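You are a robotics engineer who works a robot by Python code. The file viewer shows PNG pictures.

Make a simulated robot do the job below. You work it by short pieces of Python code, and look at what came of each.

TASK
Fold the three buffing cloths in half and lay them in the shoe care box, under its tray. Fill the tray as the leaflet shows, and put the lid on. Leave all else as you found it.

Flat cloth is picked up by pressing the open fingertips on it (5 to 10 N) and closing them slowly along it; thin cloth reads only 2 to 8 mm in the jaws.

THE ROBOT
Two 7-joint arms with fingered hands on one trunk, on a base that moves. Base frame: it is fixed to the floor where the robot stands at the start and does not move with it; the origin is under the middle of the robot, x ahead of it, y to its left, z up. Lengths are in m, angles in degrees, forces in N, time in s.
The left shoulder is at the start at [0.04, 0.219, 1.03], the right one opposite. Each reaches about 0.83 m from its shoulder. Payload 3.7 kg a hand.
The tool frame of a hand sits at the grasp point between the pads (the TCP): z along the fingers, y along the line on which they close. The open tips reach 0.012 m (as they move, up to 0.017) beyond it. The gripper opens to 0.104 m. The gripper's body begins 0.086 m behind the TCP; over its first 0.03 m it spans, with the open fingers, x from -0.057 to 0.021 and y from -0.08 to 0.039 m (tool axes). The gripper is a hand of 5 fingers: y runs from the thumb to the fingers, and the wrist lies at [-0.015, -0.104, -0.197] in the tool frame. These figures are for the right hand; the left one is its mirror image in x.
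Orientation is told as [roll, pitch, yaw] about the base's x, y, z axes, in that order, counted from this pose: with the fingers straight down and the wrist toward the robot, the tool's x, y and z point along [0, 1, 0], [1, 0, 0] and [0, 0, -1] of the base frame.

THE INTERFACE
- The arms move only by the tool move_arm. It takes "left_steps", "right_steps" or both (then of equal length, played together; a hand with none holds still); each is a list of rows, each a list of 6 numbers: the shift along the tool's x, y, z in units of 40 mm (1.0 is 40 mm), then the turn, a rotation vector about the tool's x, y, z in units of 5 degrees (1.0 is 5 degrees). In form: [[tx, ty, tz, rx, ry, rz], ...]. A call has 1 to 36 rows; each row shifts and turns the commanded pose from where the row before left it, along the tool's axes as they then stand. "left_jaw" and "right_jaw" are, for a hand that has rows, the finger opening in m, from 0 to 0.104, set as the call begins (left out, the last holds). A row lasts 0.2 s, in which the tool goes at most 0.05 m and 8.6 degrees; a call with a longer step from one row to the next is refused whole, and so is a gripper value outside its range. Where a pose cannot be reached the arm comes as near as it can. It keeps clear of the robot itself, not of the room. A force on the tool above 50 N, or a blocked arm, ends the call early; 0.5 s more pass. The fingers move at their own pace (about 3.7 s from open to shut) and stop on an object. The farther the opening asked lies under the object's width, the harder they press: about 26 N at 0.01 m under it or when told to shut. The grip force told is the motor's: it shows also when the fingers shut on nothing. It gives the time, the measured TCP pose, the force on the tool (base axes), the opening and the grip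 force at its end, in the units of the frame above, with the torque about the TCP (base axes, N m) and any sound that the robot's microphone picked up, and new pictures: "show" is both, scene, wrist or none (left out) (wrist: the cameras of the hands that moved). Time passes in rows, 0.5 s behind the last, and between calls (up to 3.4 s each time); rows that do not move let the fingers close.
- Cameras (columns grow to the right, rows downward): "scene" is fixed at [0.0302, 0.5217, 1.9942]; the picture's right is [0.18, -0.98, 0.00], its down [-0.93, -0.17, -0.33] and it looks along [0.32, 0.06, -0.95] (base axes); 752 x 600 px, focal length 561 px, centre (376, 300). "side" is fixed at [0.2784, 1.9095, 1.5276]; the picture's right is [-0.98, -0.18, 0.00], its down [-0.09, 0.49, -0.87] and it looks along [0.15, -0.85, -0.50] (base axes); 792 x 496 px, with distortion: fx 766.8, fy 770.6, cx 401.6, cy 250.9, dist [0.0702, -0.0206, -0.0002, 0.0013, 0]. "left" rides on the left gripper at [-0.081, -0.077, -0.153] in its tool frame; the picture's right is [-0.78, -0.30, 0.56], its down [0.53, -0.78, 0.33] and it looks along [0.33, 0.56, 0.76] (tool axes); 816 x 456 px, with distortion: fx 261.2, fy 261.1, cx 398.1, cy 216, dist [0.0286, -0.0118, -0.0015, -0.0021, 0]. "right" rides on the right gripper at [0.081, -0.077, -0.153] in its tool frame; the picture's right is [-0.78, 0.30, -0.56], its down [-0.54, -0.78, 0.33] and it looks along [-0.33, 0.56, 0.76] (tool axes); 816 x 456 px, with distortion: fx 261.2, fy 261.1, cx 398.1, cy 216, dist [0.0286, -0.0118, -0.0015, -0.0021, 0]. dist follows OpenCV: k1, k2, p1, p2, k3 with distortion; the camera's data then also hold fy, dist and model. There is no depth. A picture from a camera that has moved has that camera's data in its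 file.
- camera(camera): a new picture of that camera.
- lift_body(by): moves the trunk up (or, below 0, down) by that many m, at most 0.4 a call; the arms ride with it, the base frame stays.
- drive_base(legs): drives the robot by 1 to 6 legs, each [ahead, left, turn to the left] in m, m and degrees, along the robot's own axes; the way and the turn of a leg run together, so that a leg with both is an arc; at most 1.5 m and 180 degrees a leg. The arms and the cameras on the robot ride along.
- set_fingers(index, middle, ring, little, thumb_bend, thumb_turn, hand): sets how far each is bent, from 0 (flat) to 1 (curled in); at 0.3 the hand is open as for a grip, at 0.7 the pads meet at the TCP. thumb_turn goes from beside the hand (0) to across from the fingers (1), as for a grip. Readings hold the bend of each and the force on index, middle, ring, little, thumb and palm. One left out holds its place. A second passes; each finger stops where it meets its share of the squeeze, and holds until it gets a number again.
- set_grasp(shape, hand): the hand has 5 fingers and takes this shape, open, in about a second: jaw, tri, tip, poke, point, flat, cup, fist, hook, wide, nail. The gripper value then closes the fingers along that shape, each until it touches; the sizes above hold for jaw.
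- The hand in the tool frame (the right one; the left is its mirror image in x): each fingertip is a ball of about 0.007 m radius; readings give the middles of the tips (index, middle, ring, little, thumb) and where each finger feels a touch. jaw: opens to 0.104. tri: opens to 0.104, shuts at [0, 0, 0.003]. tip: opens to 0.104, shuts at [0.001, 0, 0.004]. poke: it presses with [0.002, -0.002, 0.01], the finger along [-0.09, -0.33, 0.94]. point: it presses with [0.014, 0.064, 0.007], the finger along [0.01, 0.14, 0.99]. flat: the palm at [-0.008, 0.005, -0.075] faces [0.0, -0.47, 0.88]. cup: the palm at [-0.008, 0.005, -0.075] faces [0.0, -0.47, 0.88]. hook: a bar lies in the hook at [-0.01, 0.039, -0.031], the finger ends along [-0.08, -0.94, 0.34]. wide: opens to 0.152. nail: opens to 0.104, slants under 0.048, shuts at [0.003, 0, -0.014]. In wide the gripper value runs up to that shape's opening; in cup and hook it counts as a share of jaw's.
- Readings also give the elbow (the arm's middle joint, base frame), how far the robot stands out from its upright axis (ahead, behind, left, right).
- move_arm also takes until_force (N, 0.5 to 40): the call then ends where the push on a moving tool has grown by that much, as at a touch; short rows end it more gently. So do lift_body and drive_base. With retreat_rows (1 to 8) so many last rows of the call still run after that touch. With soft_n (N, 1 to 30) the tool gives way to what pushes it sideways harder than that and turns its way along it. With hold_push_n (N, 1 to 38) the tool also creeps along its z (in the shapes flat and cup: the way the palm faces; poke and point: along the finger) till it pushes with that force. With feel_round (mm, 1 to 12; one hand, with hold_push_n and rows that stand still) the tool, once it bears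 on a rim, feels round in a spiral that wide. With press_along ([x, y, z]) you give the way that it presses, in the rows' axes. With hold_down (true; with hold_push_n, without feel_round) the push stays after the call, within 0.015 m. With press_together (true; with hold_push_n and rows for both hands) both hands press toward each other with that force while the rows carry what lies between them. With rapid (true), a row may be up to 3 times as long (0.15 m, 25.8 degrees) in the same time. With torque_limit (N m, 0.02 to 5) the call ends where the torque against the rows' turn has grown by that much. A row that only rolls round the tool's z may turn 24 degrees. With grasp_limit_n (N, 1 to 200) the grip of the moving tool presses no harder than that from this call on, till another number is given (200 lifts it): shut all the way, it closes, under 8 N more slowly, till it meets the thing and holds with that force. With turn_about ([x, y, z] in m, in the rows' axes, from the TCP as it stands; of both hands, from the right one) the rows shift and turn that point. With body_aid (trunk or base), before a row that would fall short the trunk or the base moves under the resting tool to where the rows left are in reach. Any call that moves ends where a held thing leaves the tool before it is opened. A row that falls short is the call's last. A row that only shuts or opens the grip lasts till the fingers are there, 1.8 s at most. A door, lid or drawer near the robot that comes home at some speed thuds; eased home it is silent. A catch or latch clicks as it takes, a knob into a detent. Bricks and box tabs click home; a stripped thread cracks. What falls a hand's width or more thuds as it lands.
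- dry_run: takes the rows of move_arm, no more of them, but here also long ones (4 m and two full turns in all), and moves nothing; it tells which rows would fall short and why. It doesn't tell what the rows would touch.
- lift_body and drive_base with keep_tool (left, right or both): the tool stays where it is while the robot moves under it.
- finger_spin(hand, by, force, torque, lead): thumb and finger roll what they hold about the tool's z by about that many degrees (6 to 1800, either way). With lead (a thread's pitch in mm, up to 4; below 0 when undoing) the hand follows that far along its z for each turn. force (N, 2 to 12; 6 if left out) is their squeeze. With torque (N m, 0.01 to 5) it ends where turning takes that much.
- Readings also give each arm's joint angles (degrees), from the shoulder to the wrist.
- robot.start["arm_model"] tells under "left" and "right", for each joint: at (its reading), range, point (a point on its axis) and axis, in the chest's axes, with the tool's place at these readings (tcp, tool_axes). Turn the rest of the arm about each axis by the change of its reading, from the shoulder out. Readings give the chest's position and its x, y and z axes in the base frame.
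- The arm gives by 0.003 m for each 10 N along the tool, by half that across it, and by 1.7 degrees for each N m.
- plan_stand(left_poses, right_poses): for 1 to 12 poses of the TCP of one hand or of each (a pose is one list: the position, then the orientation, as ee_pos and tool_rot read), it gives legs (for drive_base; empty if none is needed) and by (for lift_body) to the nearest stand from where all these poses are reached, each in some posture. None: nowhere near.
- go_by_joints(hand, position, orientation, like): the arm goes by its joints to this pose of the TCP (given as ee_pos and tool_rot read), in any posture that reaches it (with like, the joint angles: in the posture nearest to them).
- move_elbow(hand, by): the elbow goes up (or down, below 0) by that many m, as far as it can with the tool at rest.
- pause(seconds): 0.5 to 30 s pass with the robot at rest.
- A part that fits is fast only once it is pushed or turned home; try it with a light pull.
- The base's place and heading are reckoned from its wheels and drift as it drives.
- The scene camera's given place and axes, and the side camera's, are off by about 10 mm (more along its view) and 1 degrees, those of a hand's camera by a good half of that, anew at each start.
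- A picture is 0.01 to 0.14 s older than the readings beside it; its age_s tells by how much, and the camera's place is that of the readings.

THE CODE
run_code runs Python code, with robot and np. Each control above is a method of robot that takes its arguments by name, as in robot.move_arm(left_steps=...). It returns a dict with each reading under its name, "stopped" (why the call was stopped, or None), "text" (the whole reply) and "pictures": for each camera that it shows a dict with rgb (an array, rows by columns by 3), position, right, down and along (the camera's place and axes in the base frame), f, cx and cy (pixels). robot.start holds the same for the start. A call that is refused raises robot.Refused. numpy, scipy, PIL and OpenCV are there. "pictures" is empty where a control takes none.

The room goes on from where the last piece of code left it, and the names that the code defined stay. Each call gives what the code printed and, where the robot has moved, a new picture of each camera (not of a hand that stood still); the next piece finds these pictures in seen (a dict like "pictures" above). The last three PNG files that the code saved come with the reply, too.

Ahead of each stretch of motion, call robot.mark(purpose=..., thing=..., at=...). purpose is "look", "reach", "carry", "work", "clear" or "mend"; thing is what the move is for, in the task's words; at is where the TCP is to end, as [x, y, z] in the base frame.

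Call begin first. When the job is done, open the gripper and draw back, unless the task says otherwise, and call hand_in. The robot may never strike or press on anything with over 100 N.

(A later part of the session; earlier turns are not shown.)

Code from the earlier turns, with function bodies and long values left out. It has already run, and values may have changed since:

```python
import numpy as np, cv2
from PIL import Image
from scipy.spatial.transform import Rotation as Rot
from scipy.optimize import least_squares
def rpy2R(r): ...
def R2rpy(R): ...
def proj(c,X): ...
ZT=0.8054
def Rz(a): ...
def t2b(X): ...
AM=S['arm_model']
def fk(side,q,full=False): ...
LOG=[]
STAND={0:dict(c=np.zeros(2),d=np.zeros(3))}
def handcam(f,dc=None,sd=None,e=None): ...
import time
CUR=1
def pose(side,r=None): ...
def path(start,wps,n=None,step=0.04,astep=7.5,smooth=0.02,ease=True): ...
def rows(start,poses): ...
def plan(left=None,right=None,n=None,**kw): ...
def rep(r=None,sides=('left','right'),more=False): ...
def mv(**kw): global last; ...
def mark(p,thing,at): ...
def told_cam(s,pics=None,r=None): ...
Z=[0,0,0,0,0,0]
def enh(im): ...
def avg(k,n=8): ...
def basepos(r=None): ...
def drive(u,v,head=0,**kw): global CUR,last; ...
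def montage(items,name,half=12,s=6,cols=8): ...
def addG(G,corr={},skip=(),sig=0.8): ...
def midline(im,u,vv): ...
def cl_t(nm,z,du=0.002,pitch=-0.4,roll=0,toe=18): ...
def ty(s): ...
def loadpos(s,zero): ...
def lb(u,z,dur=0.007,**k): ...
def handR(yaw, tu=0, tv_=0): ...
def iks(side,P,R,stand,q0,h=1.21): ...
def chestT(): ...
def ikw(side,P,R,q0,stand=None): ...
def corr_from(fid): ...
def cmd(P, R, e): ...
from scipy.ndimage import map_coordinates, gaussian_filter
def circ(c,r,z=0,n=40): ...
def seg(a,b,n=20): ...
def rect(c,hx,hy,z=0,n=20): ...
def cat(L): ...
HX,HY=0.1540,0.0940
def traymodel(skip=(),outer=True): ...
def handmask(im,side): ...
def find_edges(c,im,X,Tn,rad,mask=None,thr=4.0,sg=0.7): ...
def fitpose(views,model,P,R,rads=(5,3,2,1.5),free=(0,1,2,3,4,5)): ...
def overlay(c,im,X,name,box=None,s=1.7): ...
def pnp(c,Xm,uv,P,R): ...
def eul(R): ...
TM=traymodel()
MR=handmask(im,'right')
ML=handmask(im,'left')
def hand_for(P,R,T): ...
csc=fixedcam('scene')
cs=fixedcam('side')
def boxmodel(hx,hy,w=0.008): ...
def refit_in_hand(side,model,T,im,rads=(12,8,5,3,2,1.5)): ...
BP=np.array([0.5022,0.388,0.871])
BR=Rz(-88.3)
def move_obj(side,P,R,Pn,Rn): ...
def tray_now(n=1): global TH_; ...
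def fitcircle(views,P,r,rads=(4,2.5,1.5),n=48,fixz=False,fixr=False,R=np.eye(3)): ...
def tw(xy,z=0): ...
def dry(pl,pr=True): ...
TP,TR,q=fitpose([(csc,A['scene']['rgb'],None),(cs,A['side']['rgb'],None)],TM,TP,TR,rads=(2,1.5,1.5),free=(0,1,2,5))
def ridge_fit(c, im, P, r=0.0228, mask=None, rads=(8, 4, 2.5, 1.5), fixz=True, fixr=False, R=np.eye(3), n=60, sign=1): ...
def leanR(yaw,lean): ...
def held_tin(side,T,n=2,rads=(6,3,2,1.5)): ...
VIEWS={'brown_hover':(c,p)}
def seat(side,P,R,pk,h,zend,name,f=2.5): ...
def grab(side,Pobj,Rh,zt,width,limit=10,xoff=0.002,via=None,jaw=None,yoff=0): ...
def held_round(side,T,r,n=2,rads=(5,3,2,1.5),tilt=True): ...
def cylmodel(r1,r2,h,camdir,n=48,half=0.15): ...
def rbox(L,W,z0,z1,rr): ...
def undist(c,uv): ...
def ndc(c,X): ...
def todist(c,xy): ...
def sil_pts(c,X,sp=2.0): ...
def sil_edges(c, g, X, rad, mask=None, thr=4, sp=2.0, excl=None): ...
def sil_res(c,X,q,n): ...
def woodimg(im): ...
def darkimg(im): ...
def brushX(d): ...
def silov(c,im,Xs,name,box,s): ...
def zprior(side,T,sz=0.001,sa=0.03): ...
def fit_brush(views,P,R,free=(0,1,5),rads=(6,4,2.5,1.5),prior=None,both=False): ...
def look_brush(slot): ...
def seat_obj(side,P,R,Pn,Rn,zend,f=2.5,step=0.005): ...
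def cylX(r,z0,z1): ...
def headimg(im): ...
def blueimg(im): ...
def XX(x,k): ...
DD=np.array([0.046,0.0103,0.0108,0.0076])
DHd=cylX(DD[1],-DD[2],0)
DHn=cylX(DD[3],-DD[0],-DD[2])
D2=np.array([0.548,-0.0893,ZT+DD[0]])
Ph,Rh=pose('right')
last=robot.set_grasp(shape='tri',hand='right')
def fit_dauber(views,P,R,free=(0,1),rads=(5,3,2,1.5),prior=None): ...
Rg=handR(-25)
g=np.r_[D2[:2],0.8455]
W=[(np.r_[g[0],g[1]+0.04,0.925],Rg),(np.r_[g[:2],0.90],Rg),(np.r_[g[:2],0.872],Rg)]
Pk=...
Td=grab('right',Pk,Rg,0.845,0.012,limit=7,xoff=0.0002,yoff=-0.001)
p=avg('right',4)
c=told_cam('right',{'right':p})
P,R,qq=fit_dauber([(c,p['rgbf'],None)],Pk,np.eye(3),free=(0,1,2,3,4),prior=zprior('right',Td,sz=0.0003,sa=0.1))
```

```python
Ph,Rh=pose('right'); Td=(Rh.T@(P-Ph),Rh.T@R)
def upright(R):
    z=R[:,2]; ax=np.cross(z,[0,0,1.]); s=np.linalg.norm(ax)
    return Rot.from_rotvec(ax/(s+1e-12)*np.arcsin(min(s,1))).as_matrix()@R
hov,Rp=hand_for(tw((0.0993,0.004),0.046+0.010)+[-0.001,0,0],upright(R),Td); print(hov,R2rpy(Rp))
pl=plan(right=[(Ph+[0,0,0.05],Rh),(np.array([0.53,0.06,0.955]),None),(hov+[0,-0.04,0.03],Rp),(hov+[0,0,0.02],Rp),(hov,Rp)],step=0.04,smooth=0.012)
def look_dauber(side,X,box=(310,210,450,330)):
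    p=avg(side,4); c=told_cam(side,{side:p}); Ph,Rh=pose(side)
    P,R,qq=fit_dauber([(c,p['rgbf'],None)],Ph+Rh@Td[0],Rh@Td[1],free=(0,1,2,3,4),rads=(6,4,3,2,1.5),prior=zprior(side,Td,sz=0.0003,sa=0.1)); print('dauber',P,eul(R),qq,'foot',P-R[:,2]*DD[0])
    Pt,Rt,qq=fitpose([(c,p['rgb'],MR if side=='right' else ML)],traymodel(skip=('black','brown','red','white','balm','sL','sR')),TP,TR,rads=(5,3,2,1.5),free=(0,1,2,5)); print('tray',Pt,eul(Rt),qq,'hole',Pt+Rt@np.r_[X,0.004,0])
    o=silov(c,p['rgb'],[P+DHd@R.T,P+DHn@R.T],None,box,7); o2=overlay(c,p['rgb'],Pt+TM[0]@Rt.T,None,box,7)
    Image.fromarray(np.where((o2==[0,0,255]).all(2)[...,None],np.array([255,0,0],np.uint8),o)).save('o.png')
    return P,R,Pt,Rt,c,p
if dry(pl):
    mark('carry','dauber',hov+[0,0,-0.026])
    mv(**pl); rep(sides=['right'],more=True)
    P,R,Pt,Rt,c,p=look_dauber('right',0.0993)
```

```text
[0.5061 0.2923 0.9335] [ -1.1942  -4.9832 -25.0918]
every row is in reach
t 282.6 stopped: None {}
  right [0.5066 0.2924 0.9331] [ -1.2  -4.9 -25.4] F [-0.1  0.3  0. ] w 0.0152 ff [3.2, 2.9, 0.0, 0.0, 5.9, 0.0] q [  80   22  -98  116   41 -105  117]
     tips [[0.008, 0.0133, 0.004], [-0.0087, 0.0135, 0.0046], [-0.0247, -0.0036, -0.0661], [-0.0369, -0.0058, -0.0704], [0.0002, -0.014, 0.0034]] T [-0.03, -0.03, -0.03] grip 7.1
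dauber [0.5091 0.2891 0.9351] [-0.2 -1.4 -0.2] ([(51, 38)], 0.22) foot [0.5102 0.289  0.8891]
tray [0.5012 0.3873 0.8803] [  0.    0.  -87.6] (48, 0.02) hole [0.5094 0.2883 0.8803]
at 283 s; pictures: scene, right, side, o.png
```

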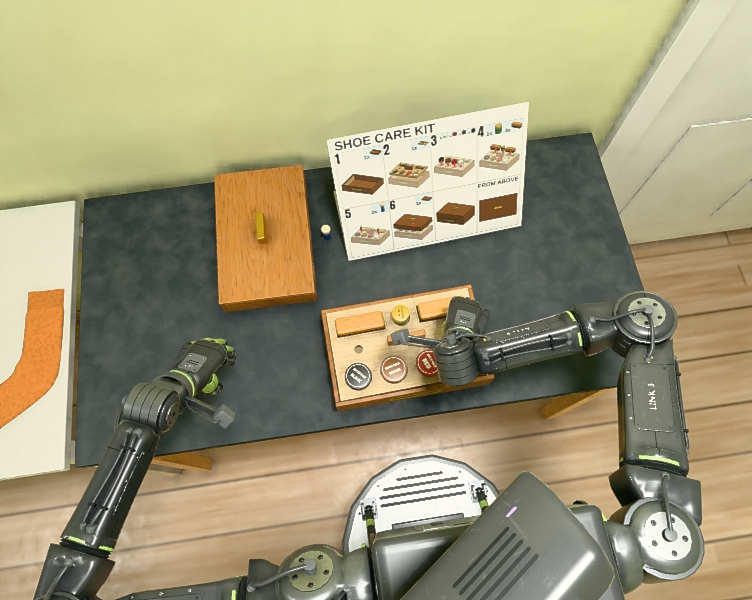

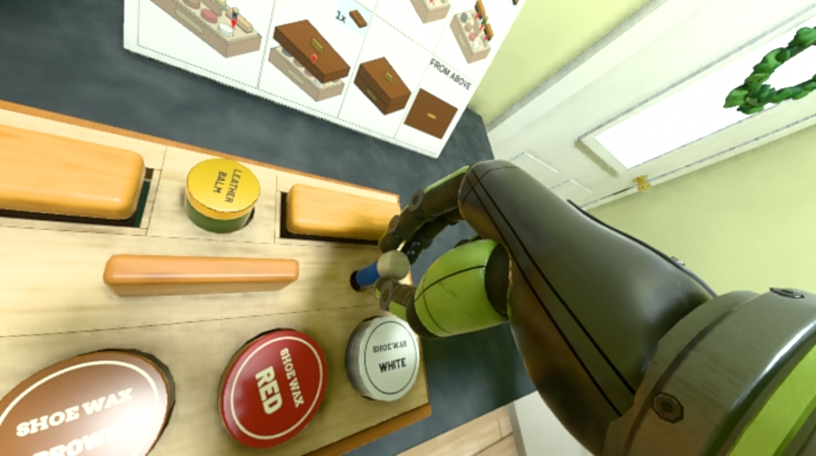

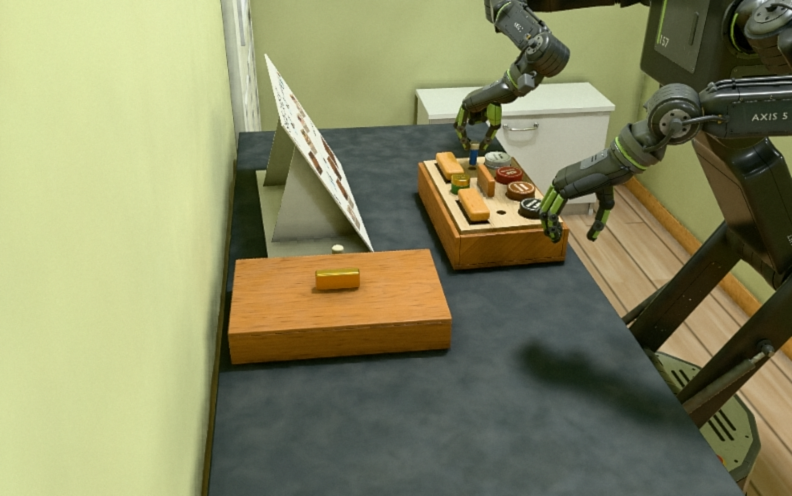

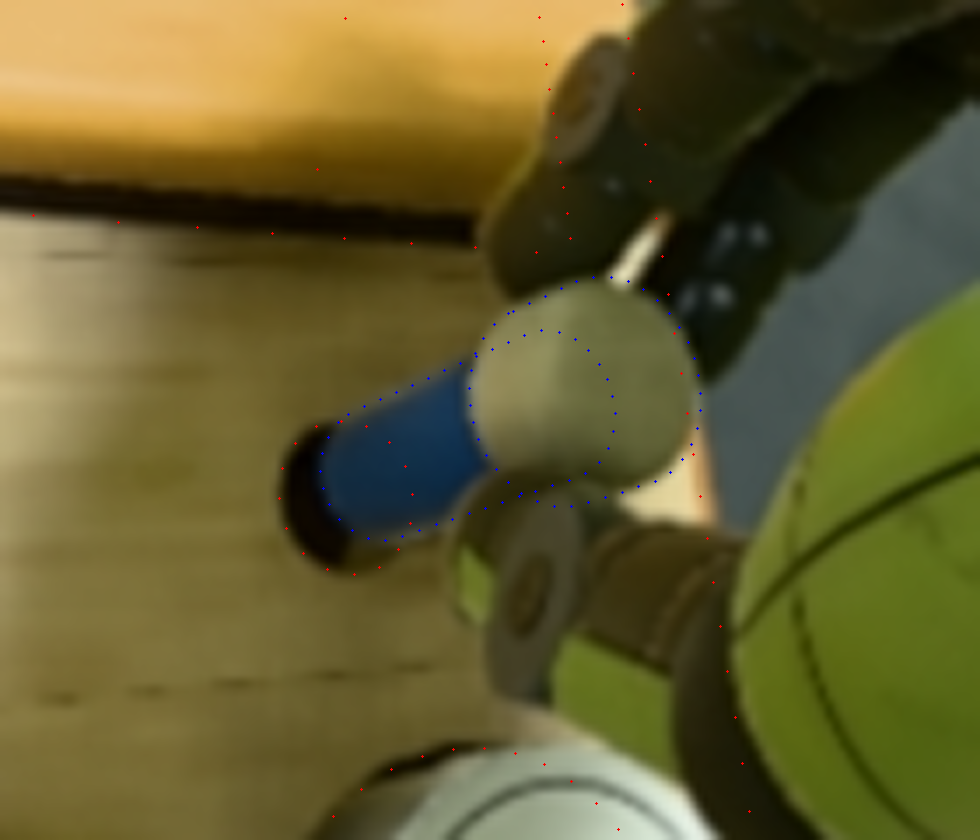

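```python
Td=seat_obj('right',P,R,Pt+Rt@np.r_[0.0993,0.004,0],upright(R),0.907,f=2.0,step=0.004)
Ph,Rh=pose('right'); print('top by hand',Ph+Rh@Td[0])
P,R,Pt,Rt,c,p=look_dauber('right',0.0993)
```

```text
to [0.5068 0.2916 0.9292] [ -1.6296  -3.5711 -25.3198] [0.5068 0.2916 0.9051]
t 284.3 stopped: stopped in row 6 (right hand): the force on the tool changed by as much as was asked; the commanded pose now lies on the row's line, as far along as the tool got {}
  right [0.507  0.292  0.9218] [ -1.7  -3.6 -25.3] F [-0.1  0.3  0.8] w 0.0156 ff [3.1, 2.9, 0.0, 0.0, 6.1, 0.1] q [  79   23  -98  114   41 -104  116]
     tips [[0.0104, 0.0145, 0.0038], [-0.0087, 0.0135, 0.0046], [-0.0247, -0.0036, -0.0661], [-0.0369, -0.0058, -0.0704], [0.0013, -0.0144, 0.0021]] T [-0.04, 0.01, -0.04] grip 6.8
top by hand [0.5095 0.2887 0.9237]
dauber [0.5118 0.2868 0.9208] [ 0.1  3.3 -0.2] ([(51, 36)], 0.21) foot [0.5091 0.2869 0.8748]
tray [0.5013 0.3879 0.8801] [  0.    0.  -87.6] (44, 0.03) hole [0.5095 0.2889 0.8801]
at 284 s; pictures: scene, right, side, o.png
```

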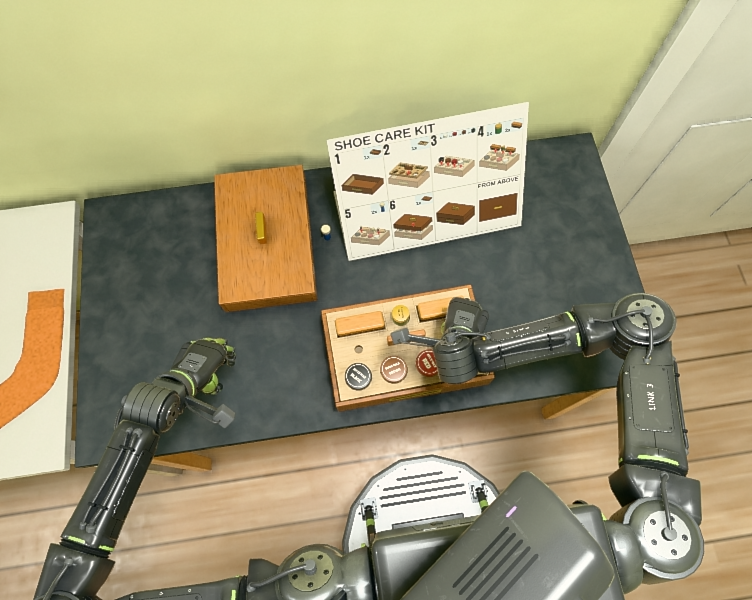

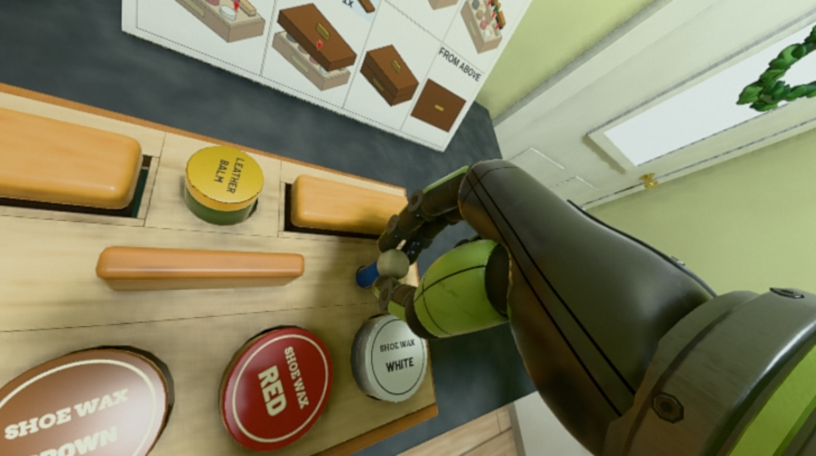

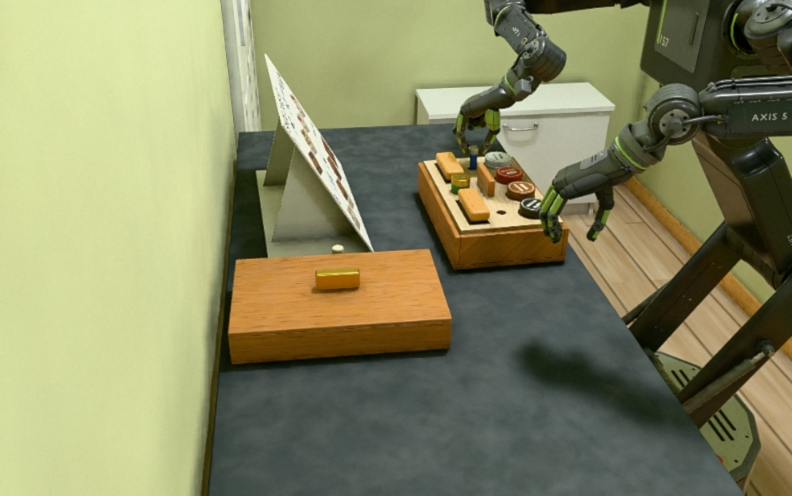

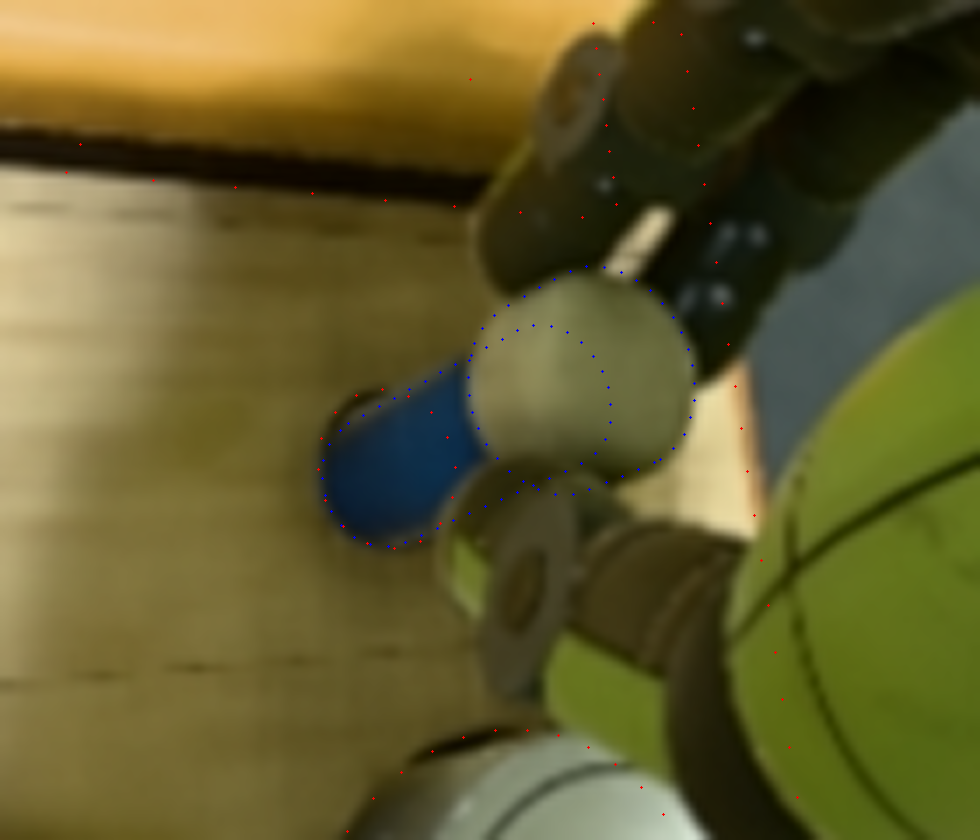

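```python
p=avg('right',10); c=told_cam('right',{'right':p}); ps=avg('side',10)
def zoom(im,box,s,gam=1.0):
    x0,y0,x1,y1=box; o=cv2.resize(np.ascontiguousarray(im[y0:y1,x0:x1]).astype(np.float32),None,fx=s,fy=s,interpolation=cv2.INTER_CUBIC); return (255*np.clip(o/255,0,1)**gam).astype(np.uint8)
Image.fromarray(np.hstack([zoom(p['rgbf'],(345,240,415,300),10,0.6),zoom(ps['rgbf'],(455,138,495,178),15,0.6)])).save('o.png')
hole=Pt+Rt@np.r_[0.0993,0.004,0]
for ztop in (0.9261,0.925,0.9235):
    a=fit_dauber([(c,p['rgbf'],None)],np.r_[0.510,0.2885,ztop],np.eye(3),free=(0,1,3,4),rads=(4,3,2,1.5)); print(a[0],eul(a[1]),a[2],'foot-hole',a[0]-a[1][:,2]*DD[0]-hole)
print(proj(c,np.array([hole,hole+[0.005,0,0],hole+[0,0.005,0],hole+[0,0,0.005]])))
```

```text
[0.5096 0.2907 0.9261] [-1.   1.6 -0. ] ([(46, 36)], 0.26) foot-hole [-0.0012  0.001  -0.    ]
[0.5101 0.2898 0.925 ] [-0.7  2.  -0. ] ([(43, 36)], 0.23) foot-hole [-0.0011  0.0004 -0.0011]
[0.5106 0.2888 0.9235] [-0.4  2.4 -0. ] ([(44, 35)], 0.22) foot-hole [-0.0008 -0.0004 -0.0026]
[[365.0156 276.3747]
 [364.7501 270.1353]
 [359.4996 276.1906]
 [368.2695 275.1059]]
at 284 s; pictures: o.png
```

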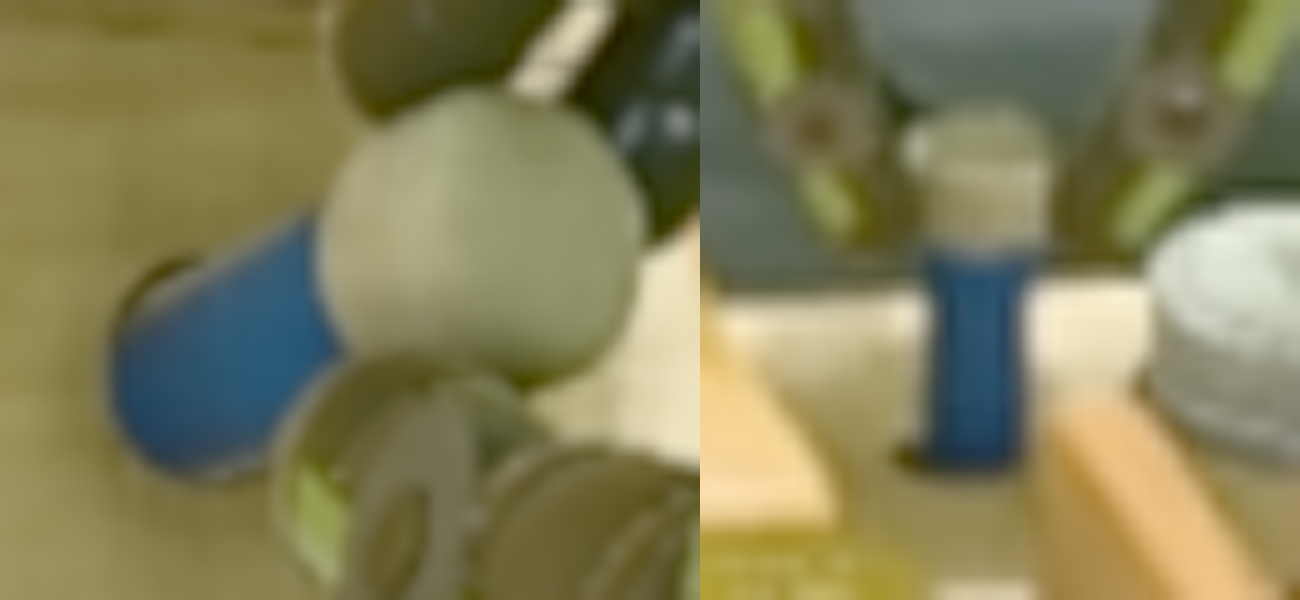

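```python
Ph,Rh=pose('right')
R=Rot.from_euler('xyz',[-0.9,1.8,0],degrees=True).as_matrix(); foot=np.r_[hole[:2]+[-0.0016,0.0009],0.8795]; P=foot+R[:,2]*DD[0]
Td=(Rh.T@(P-Ph),Rh.T@R)
g1=hand_for(np.r_[hole[:2],P[2]+0.002],np.eye(3),Td); g2=hand_for(np.r_[hole[:2],0.908],np.eye(3),Td); print(g1[0]-Ph,R2rpy(g1[1]))
mark('mend','dauber',g2[0])
mv(right_steps=rows((Ph,Rh),[g1,g1]+path(g1,[g2],step=0.004)),until_force=2.0); rep(sides=['right'],more=True)
Ph,Rh=pose('right'); print('top by hand',Ph+Rh@Td[0])
p=avg('right',6); ps=avg('side',6)
Image.fromarray(np.hstack([zoom(p['rgbf'],(345,240,415,300),10,0.6),zoom(ps['rgbf'],(455,138,495,178),15,0.6)])).save('o.png')
```

```text
[ 0.0003 -0.0016  0.002 ] [ -0.1125  -4.8423 -25.3825]
t 286.7 stopped: stopped in row 9 (right hand): the force on the tool changed by as much as was asked; the commanded pose now lies on the row's line, as far along as the tool got {}
  right [0.5071 0.2902 0.9069] [ -0.4  -4.7 -25.4] F [-0.1  0.1  1.1] w 0.0151 ff [2.8, 3.4, 0.1, 0.0, 5.9, 0.0] q [  77   23  -99  115   37 -103  117]
     tips [[0.0087, 0.0138, 0.0043], [-0.009, 0.0134, 0.003], [-0.0247, -0.0036, -0.0661], [-0.0369, -0.0058, -0.0704], [0.0003, -0.0145, 0.0036]] T [-0.01, -0.01, -0.02] grip 7.6
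top by hand [0.5094 0.2886 0.9106]
at 287 s; pictures: scene, right, side, o.png
```

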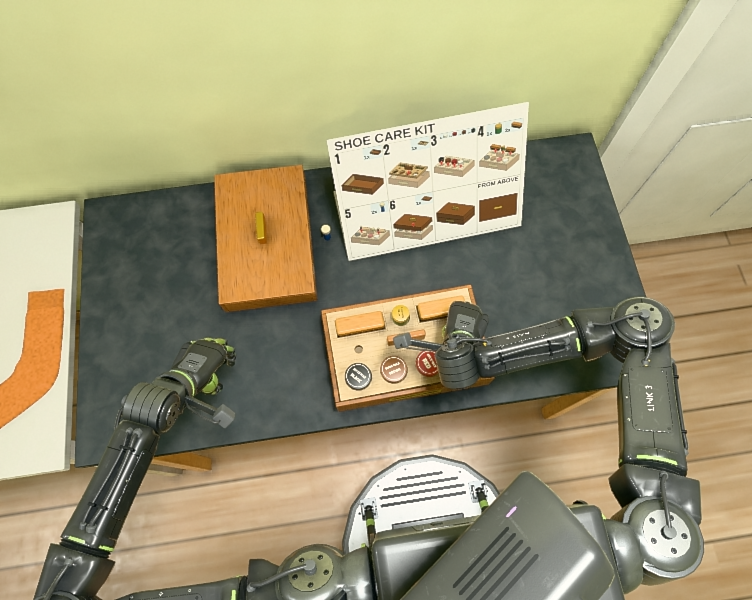

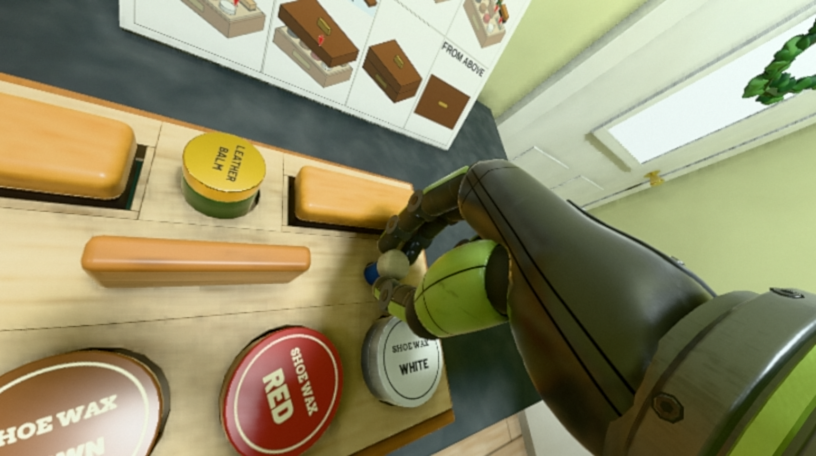

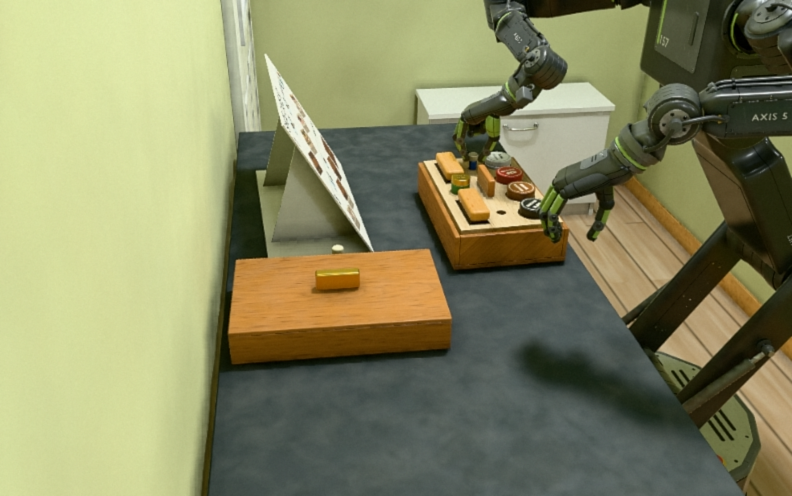

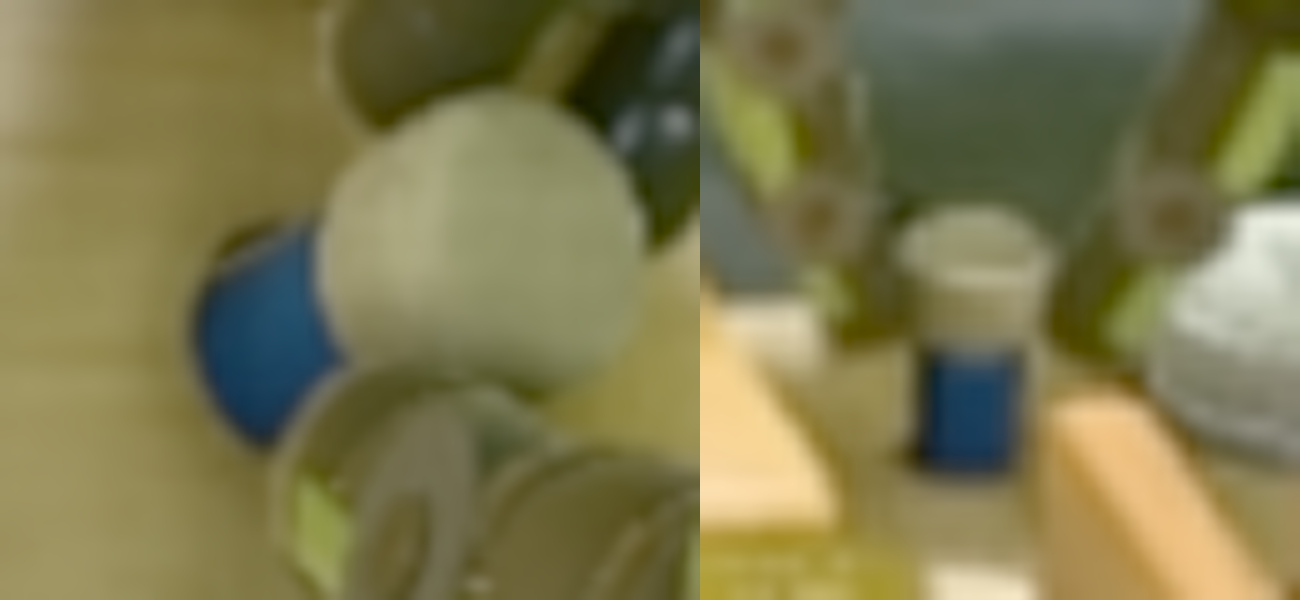

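```python
print(last['text']); print(basepos(), STAND)
print(robot.start['arm_model']['left']['range'])
```

```text
time_s: 286.7
left_ee_pos: [0.2077, 0.8531, 0.979]
left_tool_rot: [-0.3, 0.0, -6.1]
left_wrist_force: [0.4, 0.3, 0.3]
left_wrist_torque: [-0.03, 0.08, -0.04]
left_grip_width: 0.0329
left_finger_force: 0.1
left_shape: jaw
left_bend: [0.57, 0.57, 0.57, 0.57, 0.58, 1.0]
left_finger forces: [0.1, 0.1, 0.0, 0.0, 0.1, 0.1]
left_fingertips: [[-0.0065, 0.024, 0.0045], [0.0113, 0.0233, 0.004], [0.0282, 0.0248, 0.0], [0.0432, 0.0261, -0.0125], [0.0006, -0.0252, 0.0027]]
left_joint angles: [47.9, 93.2, -56.0, 115.8, 89.1, -44.7, -0.9]
left_elbow: [-0.1859, 0.8849, 1.22]
right_ee_pos: [0.3844, 0.4285, 0.9069]
right_tool_rot: [-0.4, -4.7, -7.5]
right_wrist_force: [-0.1, 0.1, 1.1]
right_wrist_torque: [-0.01, -0.01, -0.02]
right_grip_width: 0.0151
right_finger_force: 7.6
right_shape: tri
right_bend: [0.64, 0.65, 1.0, 1.0, 0.64, 1.0]
right_finger forces: [2.8, 3.4, 0.1, 0.0, 5.9, 0.0]
right_fingertips: [[0.0087, 0.0138, 0.0043], [-0.009, 0.0134, 0.003], [-0.0247, -0.0036, -0.0661], [-0.0369, -0.0058, -0.0704], [0.0003, -0.0145, 0.0036]]
right_touch: [[0.0068, 0.0102, 0.0037], [-0.0061, 0.008, 0.0026], -, -, [0.0012, -0.0079, 0.0026]]
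right_joint angles: [77.3, 23.1, -99.4, 114.6, 36.7, -102.7, 117.4]
right_elbow: [0.3501, 0.1519, 1.142]
right joints allow a turn about the tool's z of: [60.0, -90.0]
trunk travel left (down, up): [-0.448, 0.023]
robot x, y, heading: [-0.0668, 0.3609, 17.9]
stands out: [0.5, 0.31, 0.6, 0.39]
chest position: [-0.064, 0.3628, 1.2109]
chest axes: [[0.9516, 0.3074, -0.0017], [-0.3074, 0.9516, -0.0017], [0.0011, 0.0021, 1.0]]
stops so far: 1, the hardest at 70 N
stopped in row 9 (right hand): the force on the tool changed by as much as was asked; the commanded pose now lies on the row's line, as far along as the tool got
(array([0.0569, 0.3641]), np.float64(0.04850880296192983)) {0: {'c': array([0., 0.]), 'd': array([0., 0., 0.])}, 1: {'c': array([0.062 , 0.5534]), 'd': array([-0.0007, -0.0036,  0.0086])}, 2: {'c': array([0.0652, 0.8443]), 'd': array([-0.0052, -0.0037,  0.0102])}, 3: {'c': array([0.0584, 0.5648]), 'd': array([-0.0007, -0.0042,  0.0112])}, 4: {'c': array([0.1361, 0.8995]), 'd': array([-0.0045, -0.0012,  0.013 ])}, 5: {'c': array([0.0586, 0.3273]), 'd': array([0.0063, 0.0005, 0.0161])}, 6: {'c': array([0.1588, 0.1313]), 'd': array([0.0113, 0.0019, 0.0197])}, 7: {'c': array([0.0542, 0.3631]), 'd': array([0.0027, 0.0011, 0.0197])}}
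[[-66.0, 170.0], [-23.0, 147.0], [-147.0, 147.0], [2.0, 144.0], [-164.0, 164.0], [-115.0, 115.0], [-172.0, 172.0]]
at 287 s; pictures: none, as the robot has not moved
```

```python
def ikm(side,P,R,q0,stand,zc=1.21):
    c=np.array([stand[0],stand[1],zc]); A=Rz(stand[2]); Pc=A.T@(np.array(P)-c); Ac=A.T@R
    m=AM[side]; lo,hi=np.array(m['range']).T
    def r(q):
        p,a=fk(side,q); mg=np.minimum(q-lo,hi-q)
        return np.r_[(p-Pc)*300,Rot.from_matrix(a@Ac.T).as_rotvec()*60,(q-q0)*0.002,np.maximum(0,25-mg)*0.03]
    s=least_squares(r,np.clip(q0,lo+1,hi-1),bounds=(lo,hi),max_nfev=40); q=s.x; p,a,pts=fk(side,q,True)
    mg=np.minimum(q-lo,hi-q); return q,(mg.min() if np.linalg.norm(p-Pc)<0.002 else -np.linalg.norm(p-Pc)*1000),pts@A.T+c
ql=np.array(last['left_joint angles'],float)
poses={'A':([0.8068,0.5251,0.845],handR(3)),'B':(tw((-0.0993,0.004),0.027),handR(10)),'C':([0.816,0.668,0.878],handR(-91)),'D':(np.r_[BP[:2],0.947],handR(2))}
t0=time.time()
for st in [(0.17,0.5,0),(0.17,0.5,-15),(0.15,0.5,-20),(0.15,0.45,-25),(0.13,0.5,-25),(0.13,0.55,-30),(0.12,0.6,-35),(0.12,0.5,-35),(0.15,0.6,-20),(0.1,0.55,-45),(0.12,0.65,-45)]:
    o=[]
    for k,(P_,R_) in poses.items():
        q0=np.array([80,20,-95,90,40,-60,60.]) if k!='C' else np.array([80,10,-95,50,80,-40,-20.])
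        q,mg,pts=ikm('left',P_,R_,q0,st); o.append(f"{k} {mg:5.1f} {np.round(q).astype(int)}")
    print(st,' | '.join(o))
print(time.time()-t0)
c_,p_=VIEWS['red_hover']; c2,p2=VIEWS['balm_hover']
Image.fromarray(np.hstack([zoom(p_['rgbf'],(330,45,490,175),5),zoom(VIEWS['b1_hover'][1]['rgbf'],(380,0,540,130),5)])).save('o.png')
```

```text
(0.17, 0.5, 0) A  31.7 [ 72   9 -92  59  42 -58  69] | B  18.9 [  97    2 -118  125   53  -90  140] | C -13.1 [  78    9  -95    8  133  -77 -100] | D  14.5 [  95   -9 -106  112   58  -93  126]
(0.17, 0.5, -15) A  51.0 [ 72  32 -92  79  39 -64  80] | B   9.7 [  98   12 -123  134   55  -95  153] | C  36.4 [ 71  40 -77  38 118 -74 -87] | D  22.8 [ 103    1 -114  121   65  -91  141]
(0.15, 0.5, -20) A  52.4 [ 72  38 -92  79  40 -63  80] | B   8.6 [  98   19 -124  135   53  -95  152] | C  33.4 [ 71  44 -77  35 120 -75 -89] | D  21.3 [ 104    7 -116  123   64  -90  141]
(0.15, 0.45, -25) A  53.4 [ 71  53 -94  88  40 -60  82] | B  -6.3 [  95   34 -127  144   47 -100  152] | C  36.4 [ 67  56 -76  38 124 -77 -94] | D   8.4 [ 107   17 -121  136   62  -91  148]
(0.13, 0.5, -25) A  54.1 [ 71  44 -92  79  41 -61  80] | B   7.3 [  98   27 -125  137   52  -96  150] | C  29.0 [ 69  47 -74  31 120 -77 -92] | D  19.6 [ 104   14 -117  124   63  -90  141]
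(0.13, 0.55, -30) A  50.9 [ 71  44 -92  79  40 -64  85] | B  12.1 [  98   23 -123  132   57  -96  154] | C  40.2 [ 68  56 -78  45 124 -69 -84] | D  24.7 [ 104   11 -117  118   67  -90  141]
(0.12, 0.6, -35) A  49.6 [ 71  43 -91  75  41 -65  86] | B  18.4 [  99   21 -122  126   61  -94  154] | C  41.7 [ 66  58 -76  48 122 -66 -79] | D  24.7 [ 103   11 -116  110   68  -90  139]
(0.12, 0.5, -35) A  53.3 [ 70  59 -94  86  41 -60  85] | B   1.5 [  95   40 -125  143   49 -101  153] | C  36.3 [ 63  65 -75  42 128 -73 -91] | D  13.1 [ 107   24 -122  131   63  -91  147]
(0.15, 0.6, -20) A  44.3 [ 72  21 -91  65  40 -66  81] | B  23.0 [  99    3 -119  117   64  -91  149] | C  37.3 [ 71  36 -76  39 115 -69 -79] | D  17.2 [  98   -6 -109  101   65  -93  131]
(0.1, 0.55, -45) A  52.3 [ 70  65 -95  86  42 -60  89] | B   4.2 [  96   45 -125  140   52 -101  154] | C  29.4 [ 58  75 -75  47 135 -68 -90] | D  16.7 [ 107   30 -123  127   65  -92  146]
(0.12, 0.65, -45) A  47.2 [ 71  51 -92  79  42 -68  92] | B  15.0 [  99   25 -122  123   65  -95  157] | C  37.3 [ 62  71 -77  60 127 -58 -74] | D  24.7 [ 104   14 -119  107   71  -90  141]
4.592226505279541
at 287 s; pictures: o.png
```

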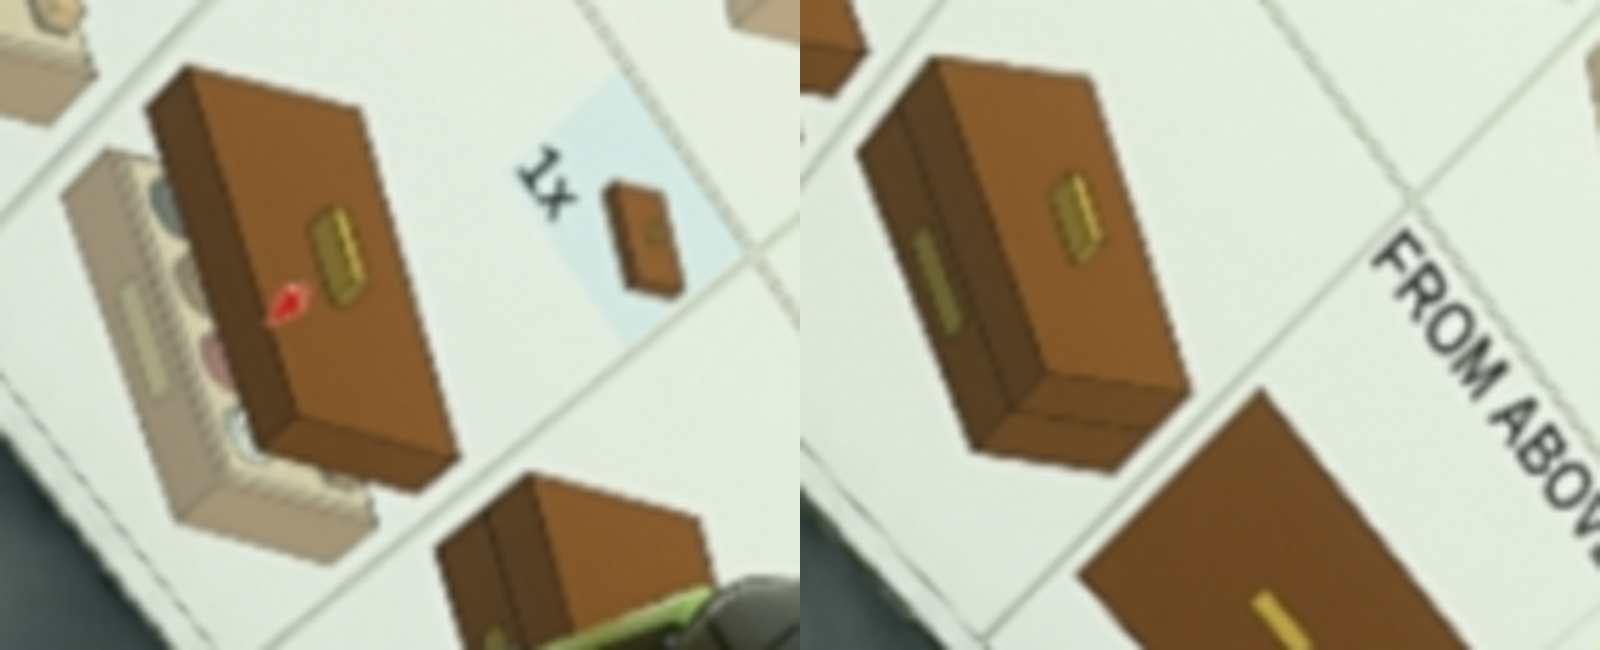

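```python
st=(0.135,0.60,-24)
for k,(P_,R_) in poses.items():
    q0=np.array([80,20,-95,90,40,-60,60.]) if k!='C' else np.array([80,10,-95,50,80,-40,-20.])
    q,mg,pts=ikm('left',P_,R_,q0,st); print(k,round(mg,1),np.round(q).astype(int),pts[3])
Ph,Rh=pose('right')
W=[(Ph+[0,0,0.04],Rh),(np.array([0.50,0.2,0.975]),handR(-10)),(np.array([0.485,0.0,0.98]),handR(40))]
if dry(plan(right=W)):
    mark('clear','dauber',W[-1][0])
    mv(right_steps=[Z]*2,right_jaw=0.027); rep(sides=['right'])
    mv(**plan(right=W,step=0.04,smooth=0.015)); rep(sides=['right'])
    mark('reach','second dauber',[0.8068,0.5251,0.845])
    drive(*st); rep()
```

```text
A 49.4 [ 72  26 -91  66  41 -65  81] [0.5639 0.7814 1.1212]
B 22.9 [  99    8 -120  119   63  -91  149] [0.5575 0.6808 1.2512]
C 36.1 [ 71  40 -76  38 117 -70 -80] [0.5577 0.8571 1.1322]
D 22.0 [  99   -1 -111  103   66  -91  132] [0.5358 0.6328 1.2561]
every row is in reach
t 288.2 stopped: None {}
  right [0.5071 0.2902 0.9066] [ -0.4  -4.7 -25.4] F [-0.1  0.3  0.1] w 0.028 ff [0.0, 0.0, 0.1, 0.0, 0.1, 0.1] q [  77   23 -100  115   37 -103  117]
t 291.9 stopped: None {}
  right [ 0.4845 -0.0004  0.9778] [ 0.1 -0.6 40. ] F [0.3 0.  0.4] w 0.0281 ff [0.0, 0.0, 0.0, 0.0, 0.0, 0.0] q [ 86  87 -92 109 102 -49 -24]
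leg [  0.028   0.249 -24.049] base (array([0.1376, 0.6006]), np.float64(-24.15149119703807))
t 294.4 stopped: None {}
  left [0.6681 0.7833 0.9792] [ -0.3   0.  -47.9] F [ 0.4 -0.   0.3] w 0.0329 ff [0.0, 0.0, 0.0, 0.0, 0.0, 0.0] q [ 48  93 -56 116  90 -45  -1]
  right [0.38   0.0934 0.9783] [-0.1 -0.3 16.2] F [0.3 0.5 0.5] w 0.0281 ff [0.0, 0.0, 0.0, 0.1, 0.1, 0.0] q [ 86  87 -92 109 102 -49 -24]
at 294 s; pictures: scene, right, left, side
```

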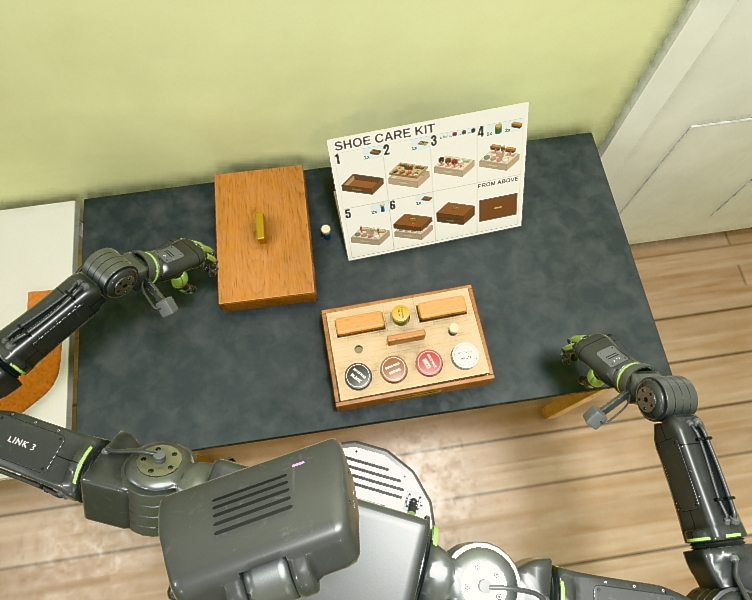

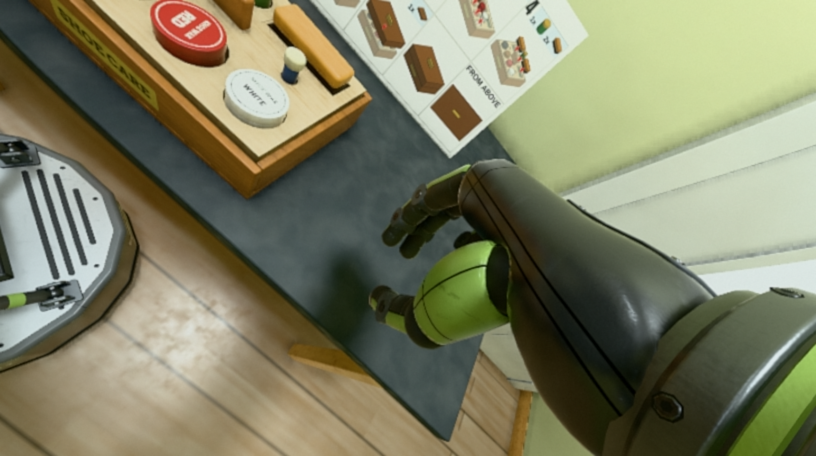

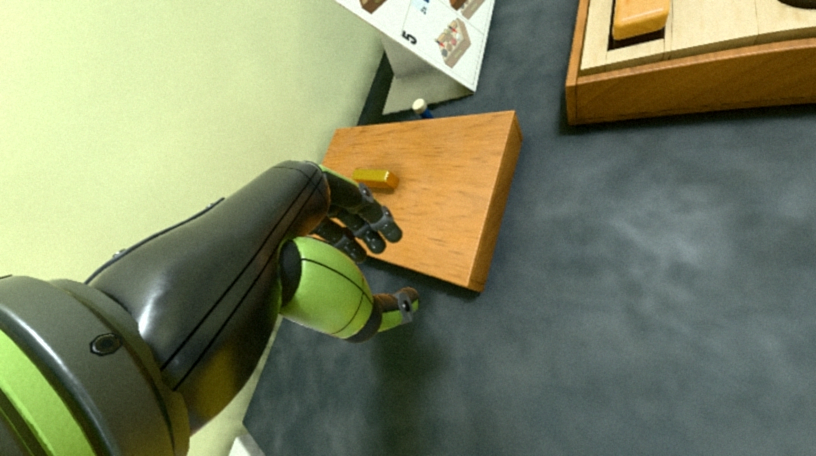

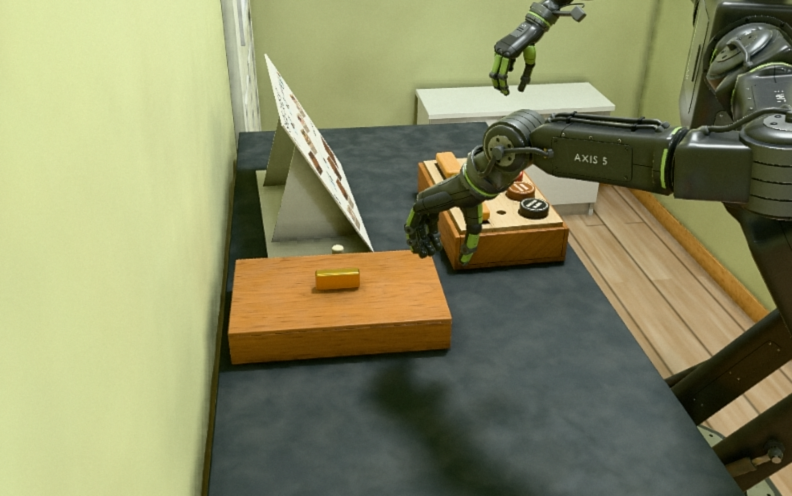

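```python
psc=avg('scene',8); psd=avg('side',8); pL=avg('left',4); pR=avg('right',4); VIEWS['lid_sc']=(csc,psc); VIEWS['lid_sd']=(cs,psd)
def boxX(L,W,z0,z1,rr=0.002): return rbox(L,W,z0,z1,rr)
def lidimg(im): im=im.astype(float); return gaussian_filter(im[...,0]-im[...,2],0.6)
mside=np.ones((496,792),bool); mside[:262,400:]=False; mside[:,:238]=False; mside[240:256,325:350]=False
vs=[(csc,psc['rgbf'],None),(cs,psd['rgbf'],mside)]+[(VIEWS[k][0],VIEWS[k][1]['rgbf'],MR) for k in('white_hover','brown_pocket')]
x=np.r_[0.817,0.668,np.radians(-1),0.330,0.209,0.057,np.zeros(8)]
def XX(x,k): return np.r_[x[:2]+x[6+2*k:8+2*k],ZT]+boxX(x[3],x[4],0,x[5])@Rz(np.degrees(x[2])).T
for rad in (5,3,2,1.5):
    E=[sil_edges(c_,lidimg(im),XX(x,k),rad,mk,sp=3) for k,(c_,im,mk) in enumerate(vs)]
    f=lambda x: np.r_[np.concatenate([sil_res(vs[k][0],XX(x,k),*E[k]) for k in range(len(vs))]),x[6:]/0.001*2]
    so=least_squares(f,x,loss='cauchy',f_scale=0.3*rad,x_scale=0.002); x=so.x
print(x[:6],np.degrees(x[2]),x[6:],[len(e[0]) for e in E],np.median(abs(so.fun)))
LIDX=x.copy()
o1=silov(csc,psc['rgb'],[XX(x,0)],None,(200,155,340,320),4); o2=silov(cs,psd['rgb'],[XX(x,1)],None,(215,220,465,385),4)
Image.fromarray(np.hstack([o1,o2])).save('o.png')
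```

```text
[ 0.8176  0.6695 -0.0205  0.33    0.2095  0.0584] -1.1770540051508918 [ 0.0001  0.     -0.0003  0.      0.0001 -0.0007 -0.0018 -0.0029] [152, 146, 163, 72] 0.019201201131824684
at 294 s; pictures: o.png
```

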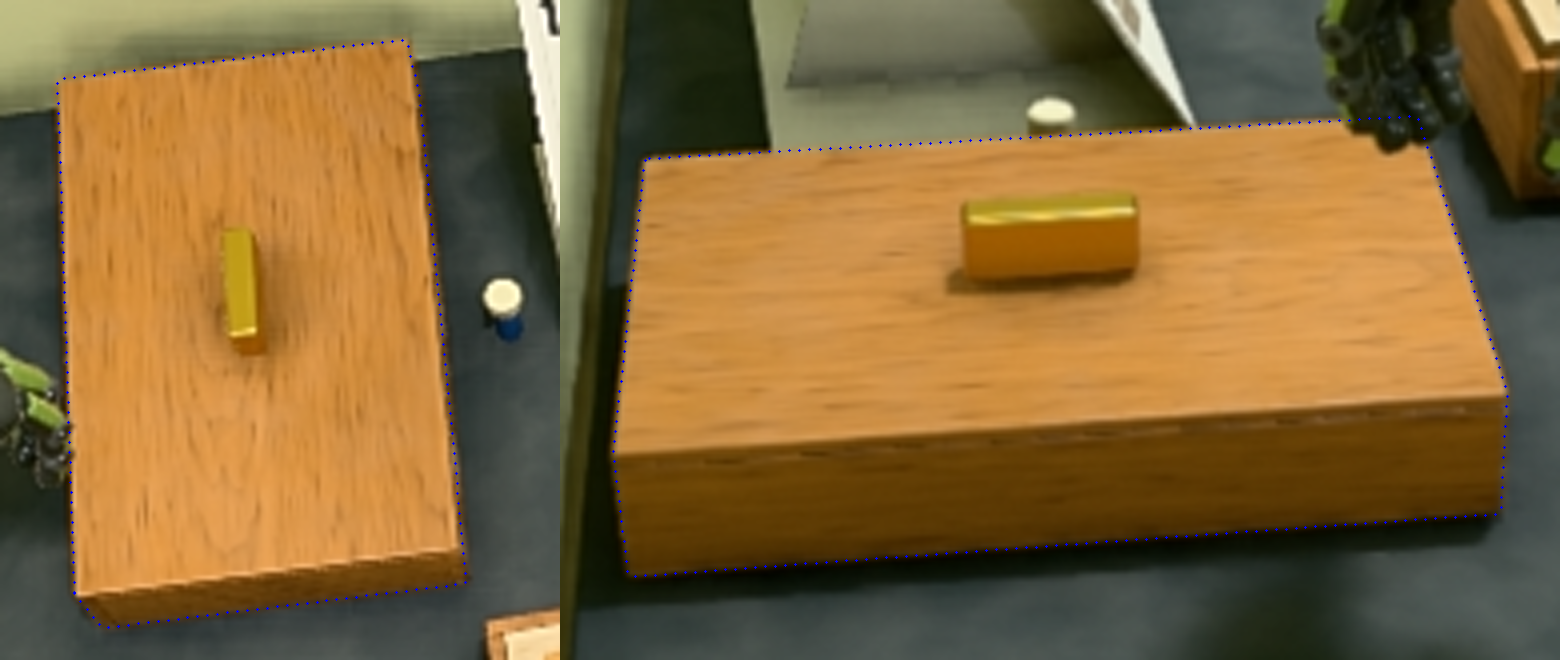

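```python
LP=np.r_[LIDX[:2],ZT]; LR=Rz(np.degrees(LIDX[2])); LH=LIDX[5]; LX=boxX(LIDX[3],LIDX[4],0,LH)
BXs=np.r_[BP[:2],ZT]+boxX(0.330,0.2095,0,0.0698)@BR.T
# box and tray as the fixed cameras show them now
a=fitpose([(csc,psc['rgb'],None)],traymodel(skip=('black','brown','red','white','balm','sL','sR','dR')),TP,TR,rads=(2,1.5),free=(0,1,5)); print('tray',a[0],eul(a[1]),a[2])
d0=STAND[CUR]['d'].copy(); print(d0)
def cams(d,e):
    o={}
    for i,(s,p_) in enumerate((('left',pL),('right',pR))):
        o[s]=handcam(dict(pic=p_,side=s,stand=CUR,pos=np.array(last[s+'_ee_pos']),R=rpy2R(last[s+'_tool_rot']),e=np.r_[e[3*i:3*i+3],0,0,0]),sd=d)
    return o
LXw=LP+LX@LR.T
mL=ML.copy(); mL[95:122,405:440]=False
x=np.r_[d0,np.zeros(6)]; TXs=TP+boxX(2*HX,2*HY,-0.01,0,0.0005)@TR.T
for rad in (14,9,5,3,2,1.5):
    C_=cams(x[:3],x[3:])
    E=[('left',LXw,sil_edges(C_['left'],lidimg(pL['rgbf']),LXw,rad,mL,sp=3,thr=8)),('left',BXs,sil_edges(C_['left'],lidimg(pL['rgbf']),BXs,rad,ML,sp=3,thr=8)),('right',BXs,sil_edges(C_['right'],lidimg(pR['rgbf']),BXs,rad,MR,sp=3,thr=8,excl=TXs+[0.01,0,0.0]))]
    def f(x):
        C_=cams(x[:3],x[3:]); return np.r_[np.concatenate([sil_res(C_[s],X,*e) for s,X,e in E]),x[3:]/0.001*3]
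    so=least_squares(f,x,loss='cauchy',f_scale=0.3*rad,x_scale=0.002); x=so.x
print(x,x[:3]-d0,[len(e[2][0]) for e in E],np.median(abs(so.fun)))
C_=cams(x[:3],x[3:])
o1=silov(C_['left'],pL['rgb'],[LXw,BXs],None,(300,0,816,310),2); o2=silov(C_['right'],pR['rgb'],[BXs],None,(0,0,516,220),2)
Image.fromarray(np.vstack([o1,o2])).save('o.png')
```

```text
tray [0.5018 0.3881 0.8795] [  0.    0.  -87.8] (136, 0.25)
[-0.0019  0.0028  0.0197]
[-0.0061  0.0013  0.0166  0.0009  0.     -0.0032 -0.     -0.0022 -0.    ] [-0.0042 -0.0015 -0.0031] [136, 125, 152] 0.023695706280750215
at 294 s; pictures: o.png
```

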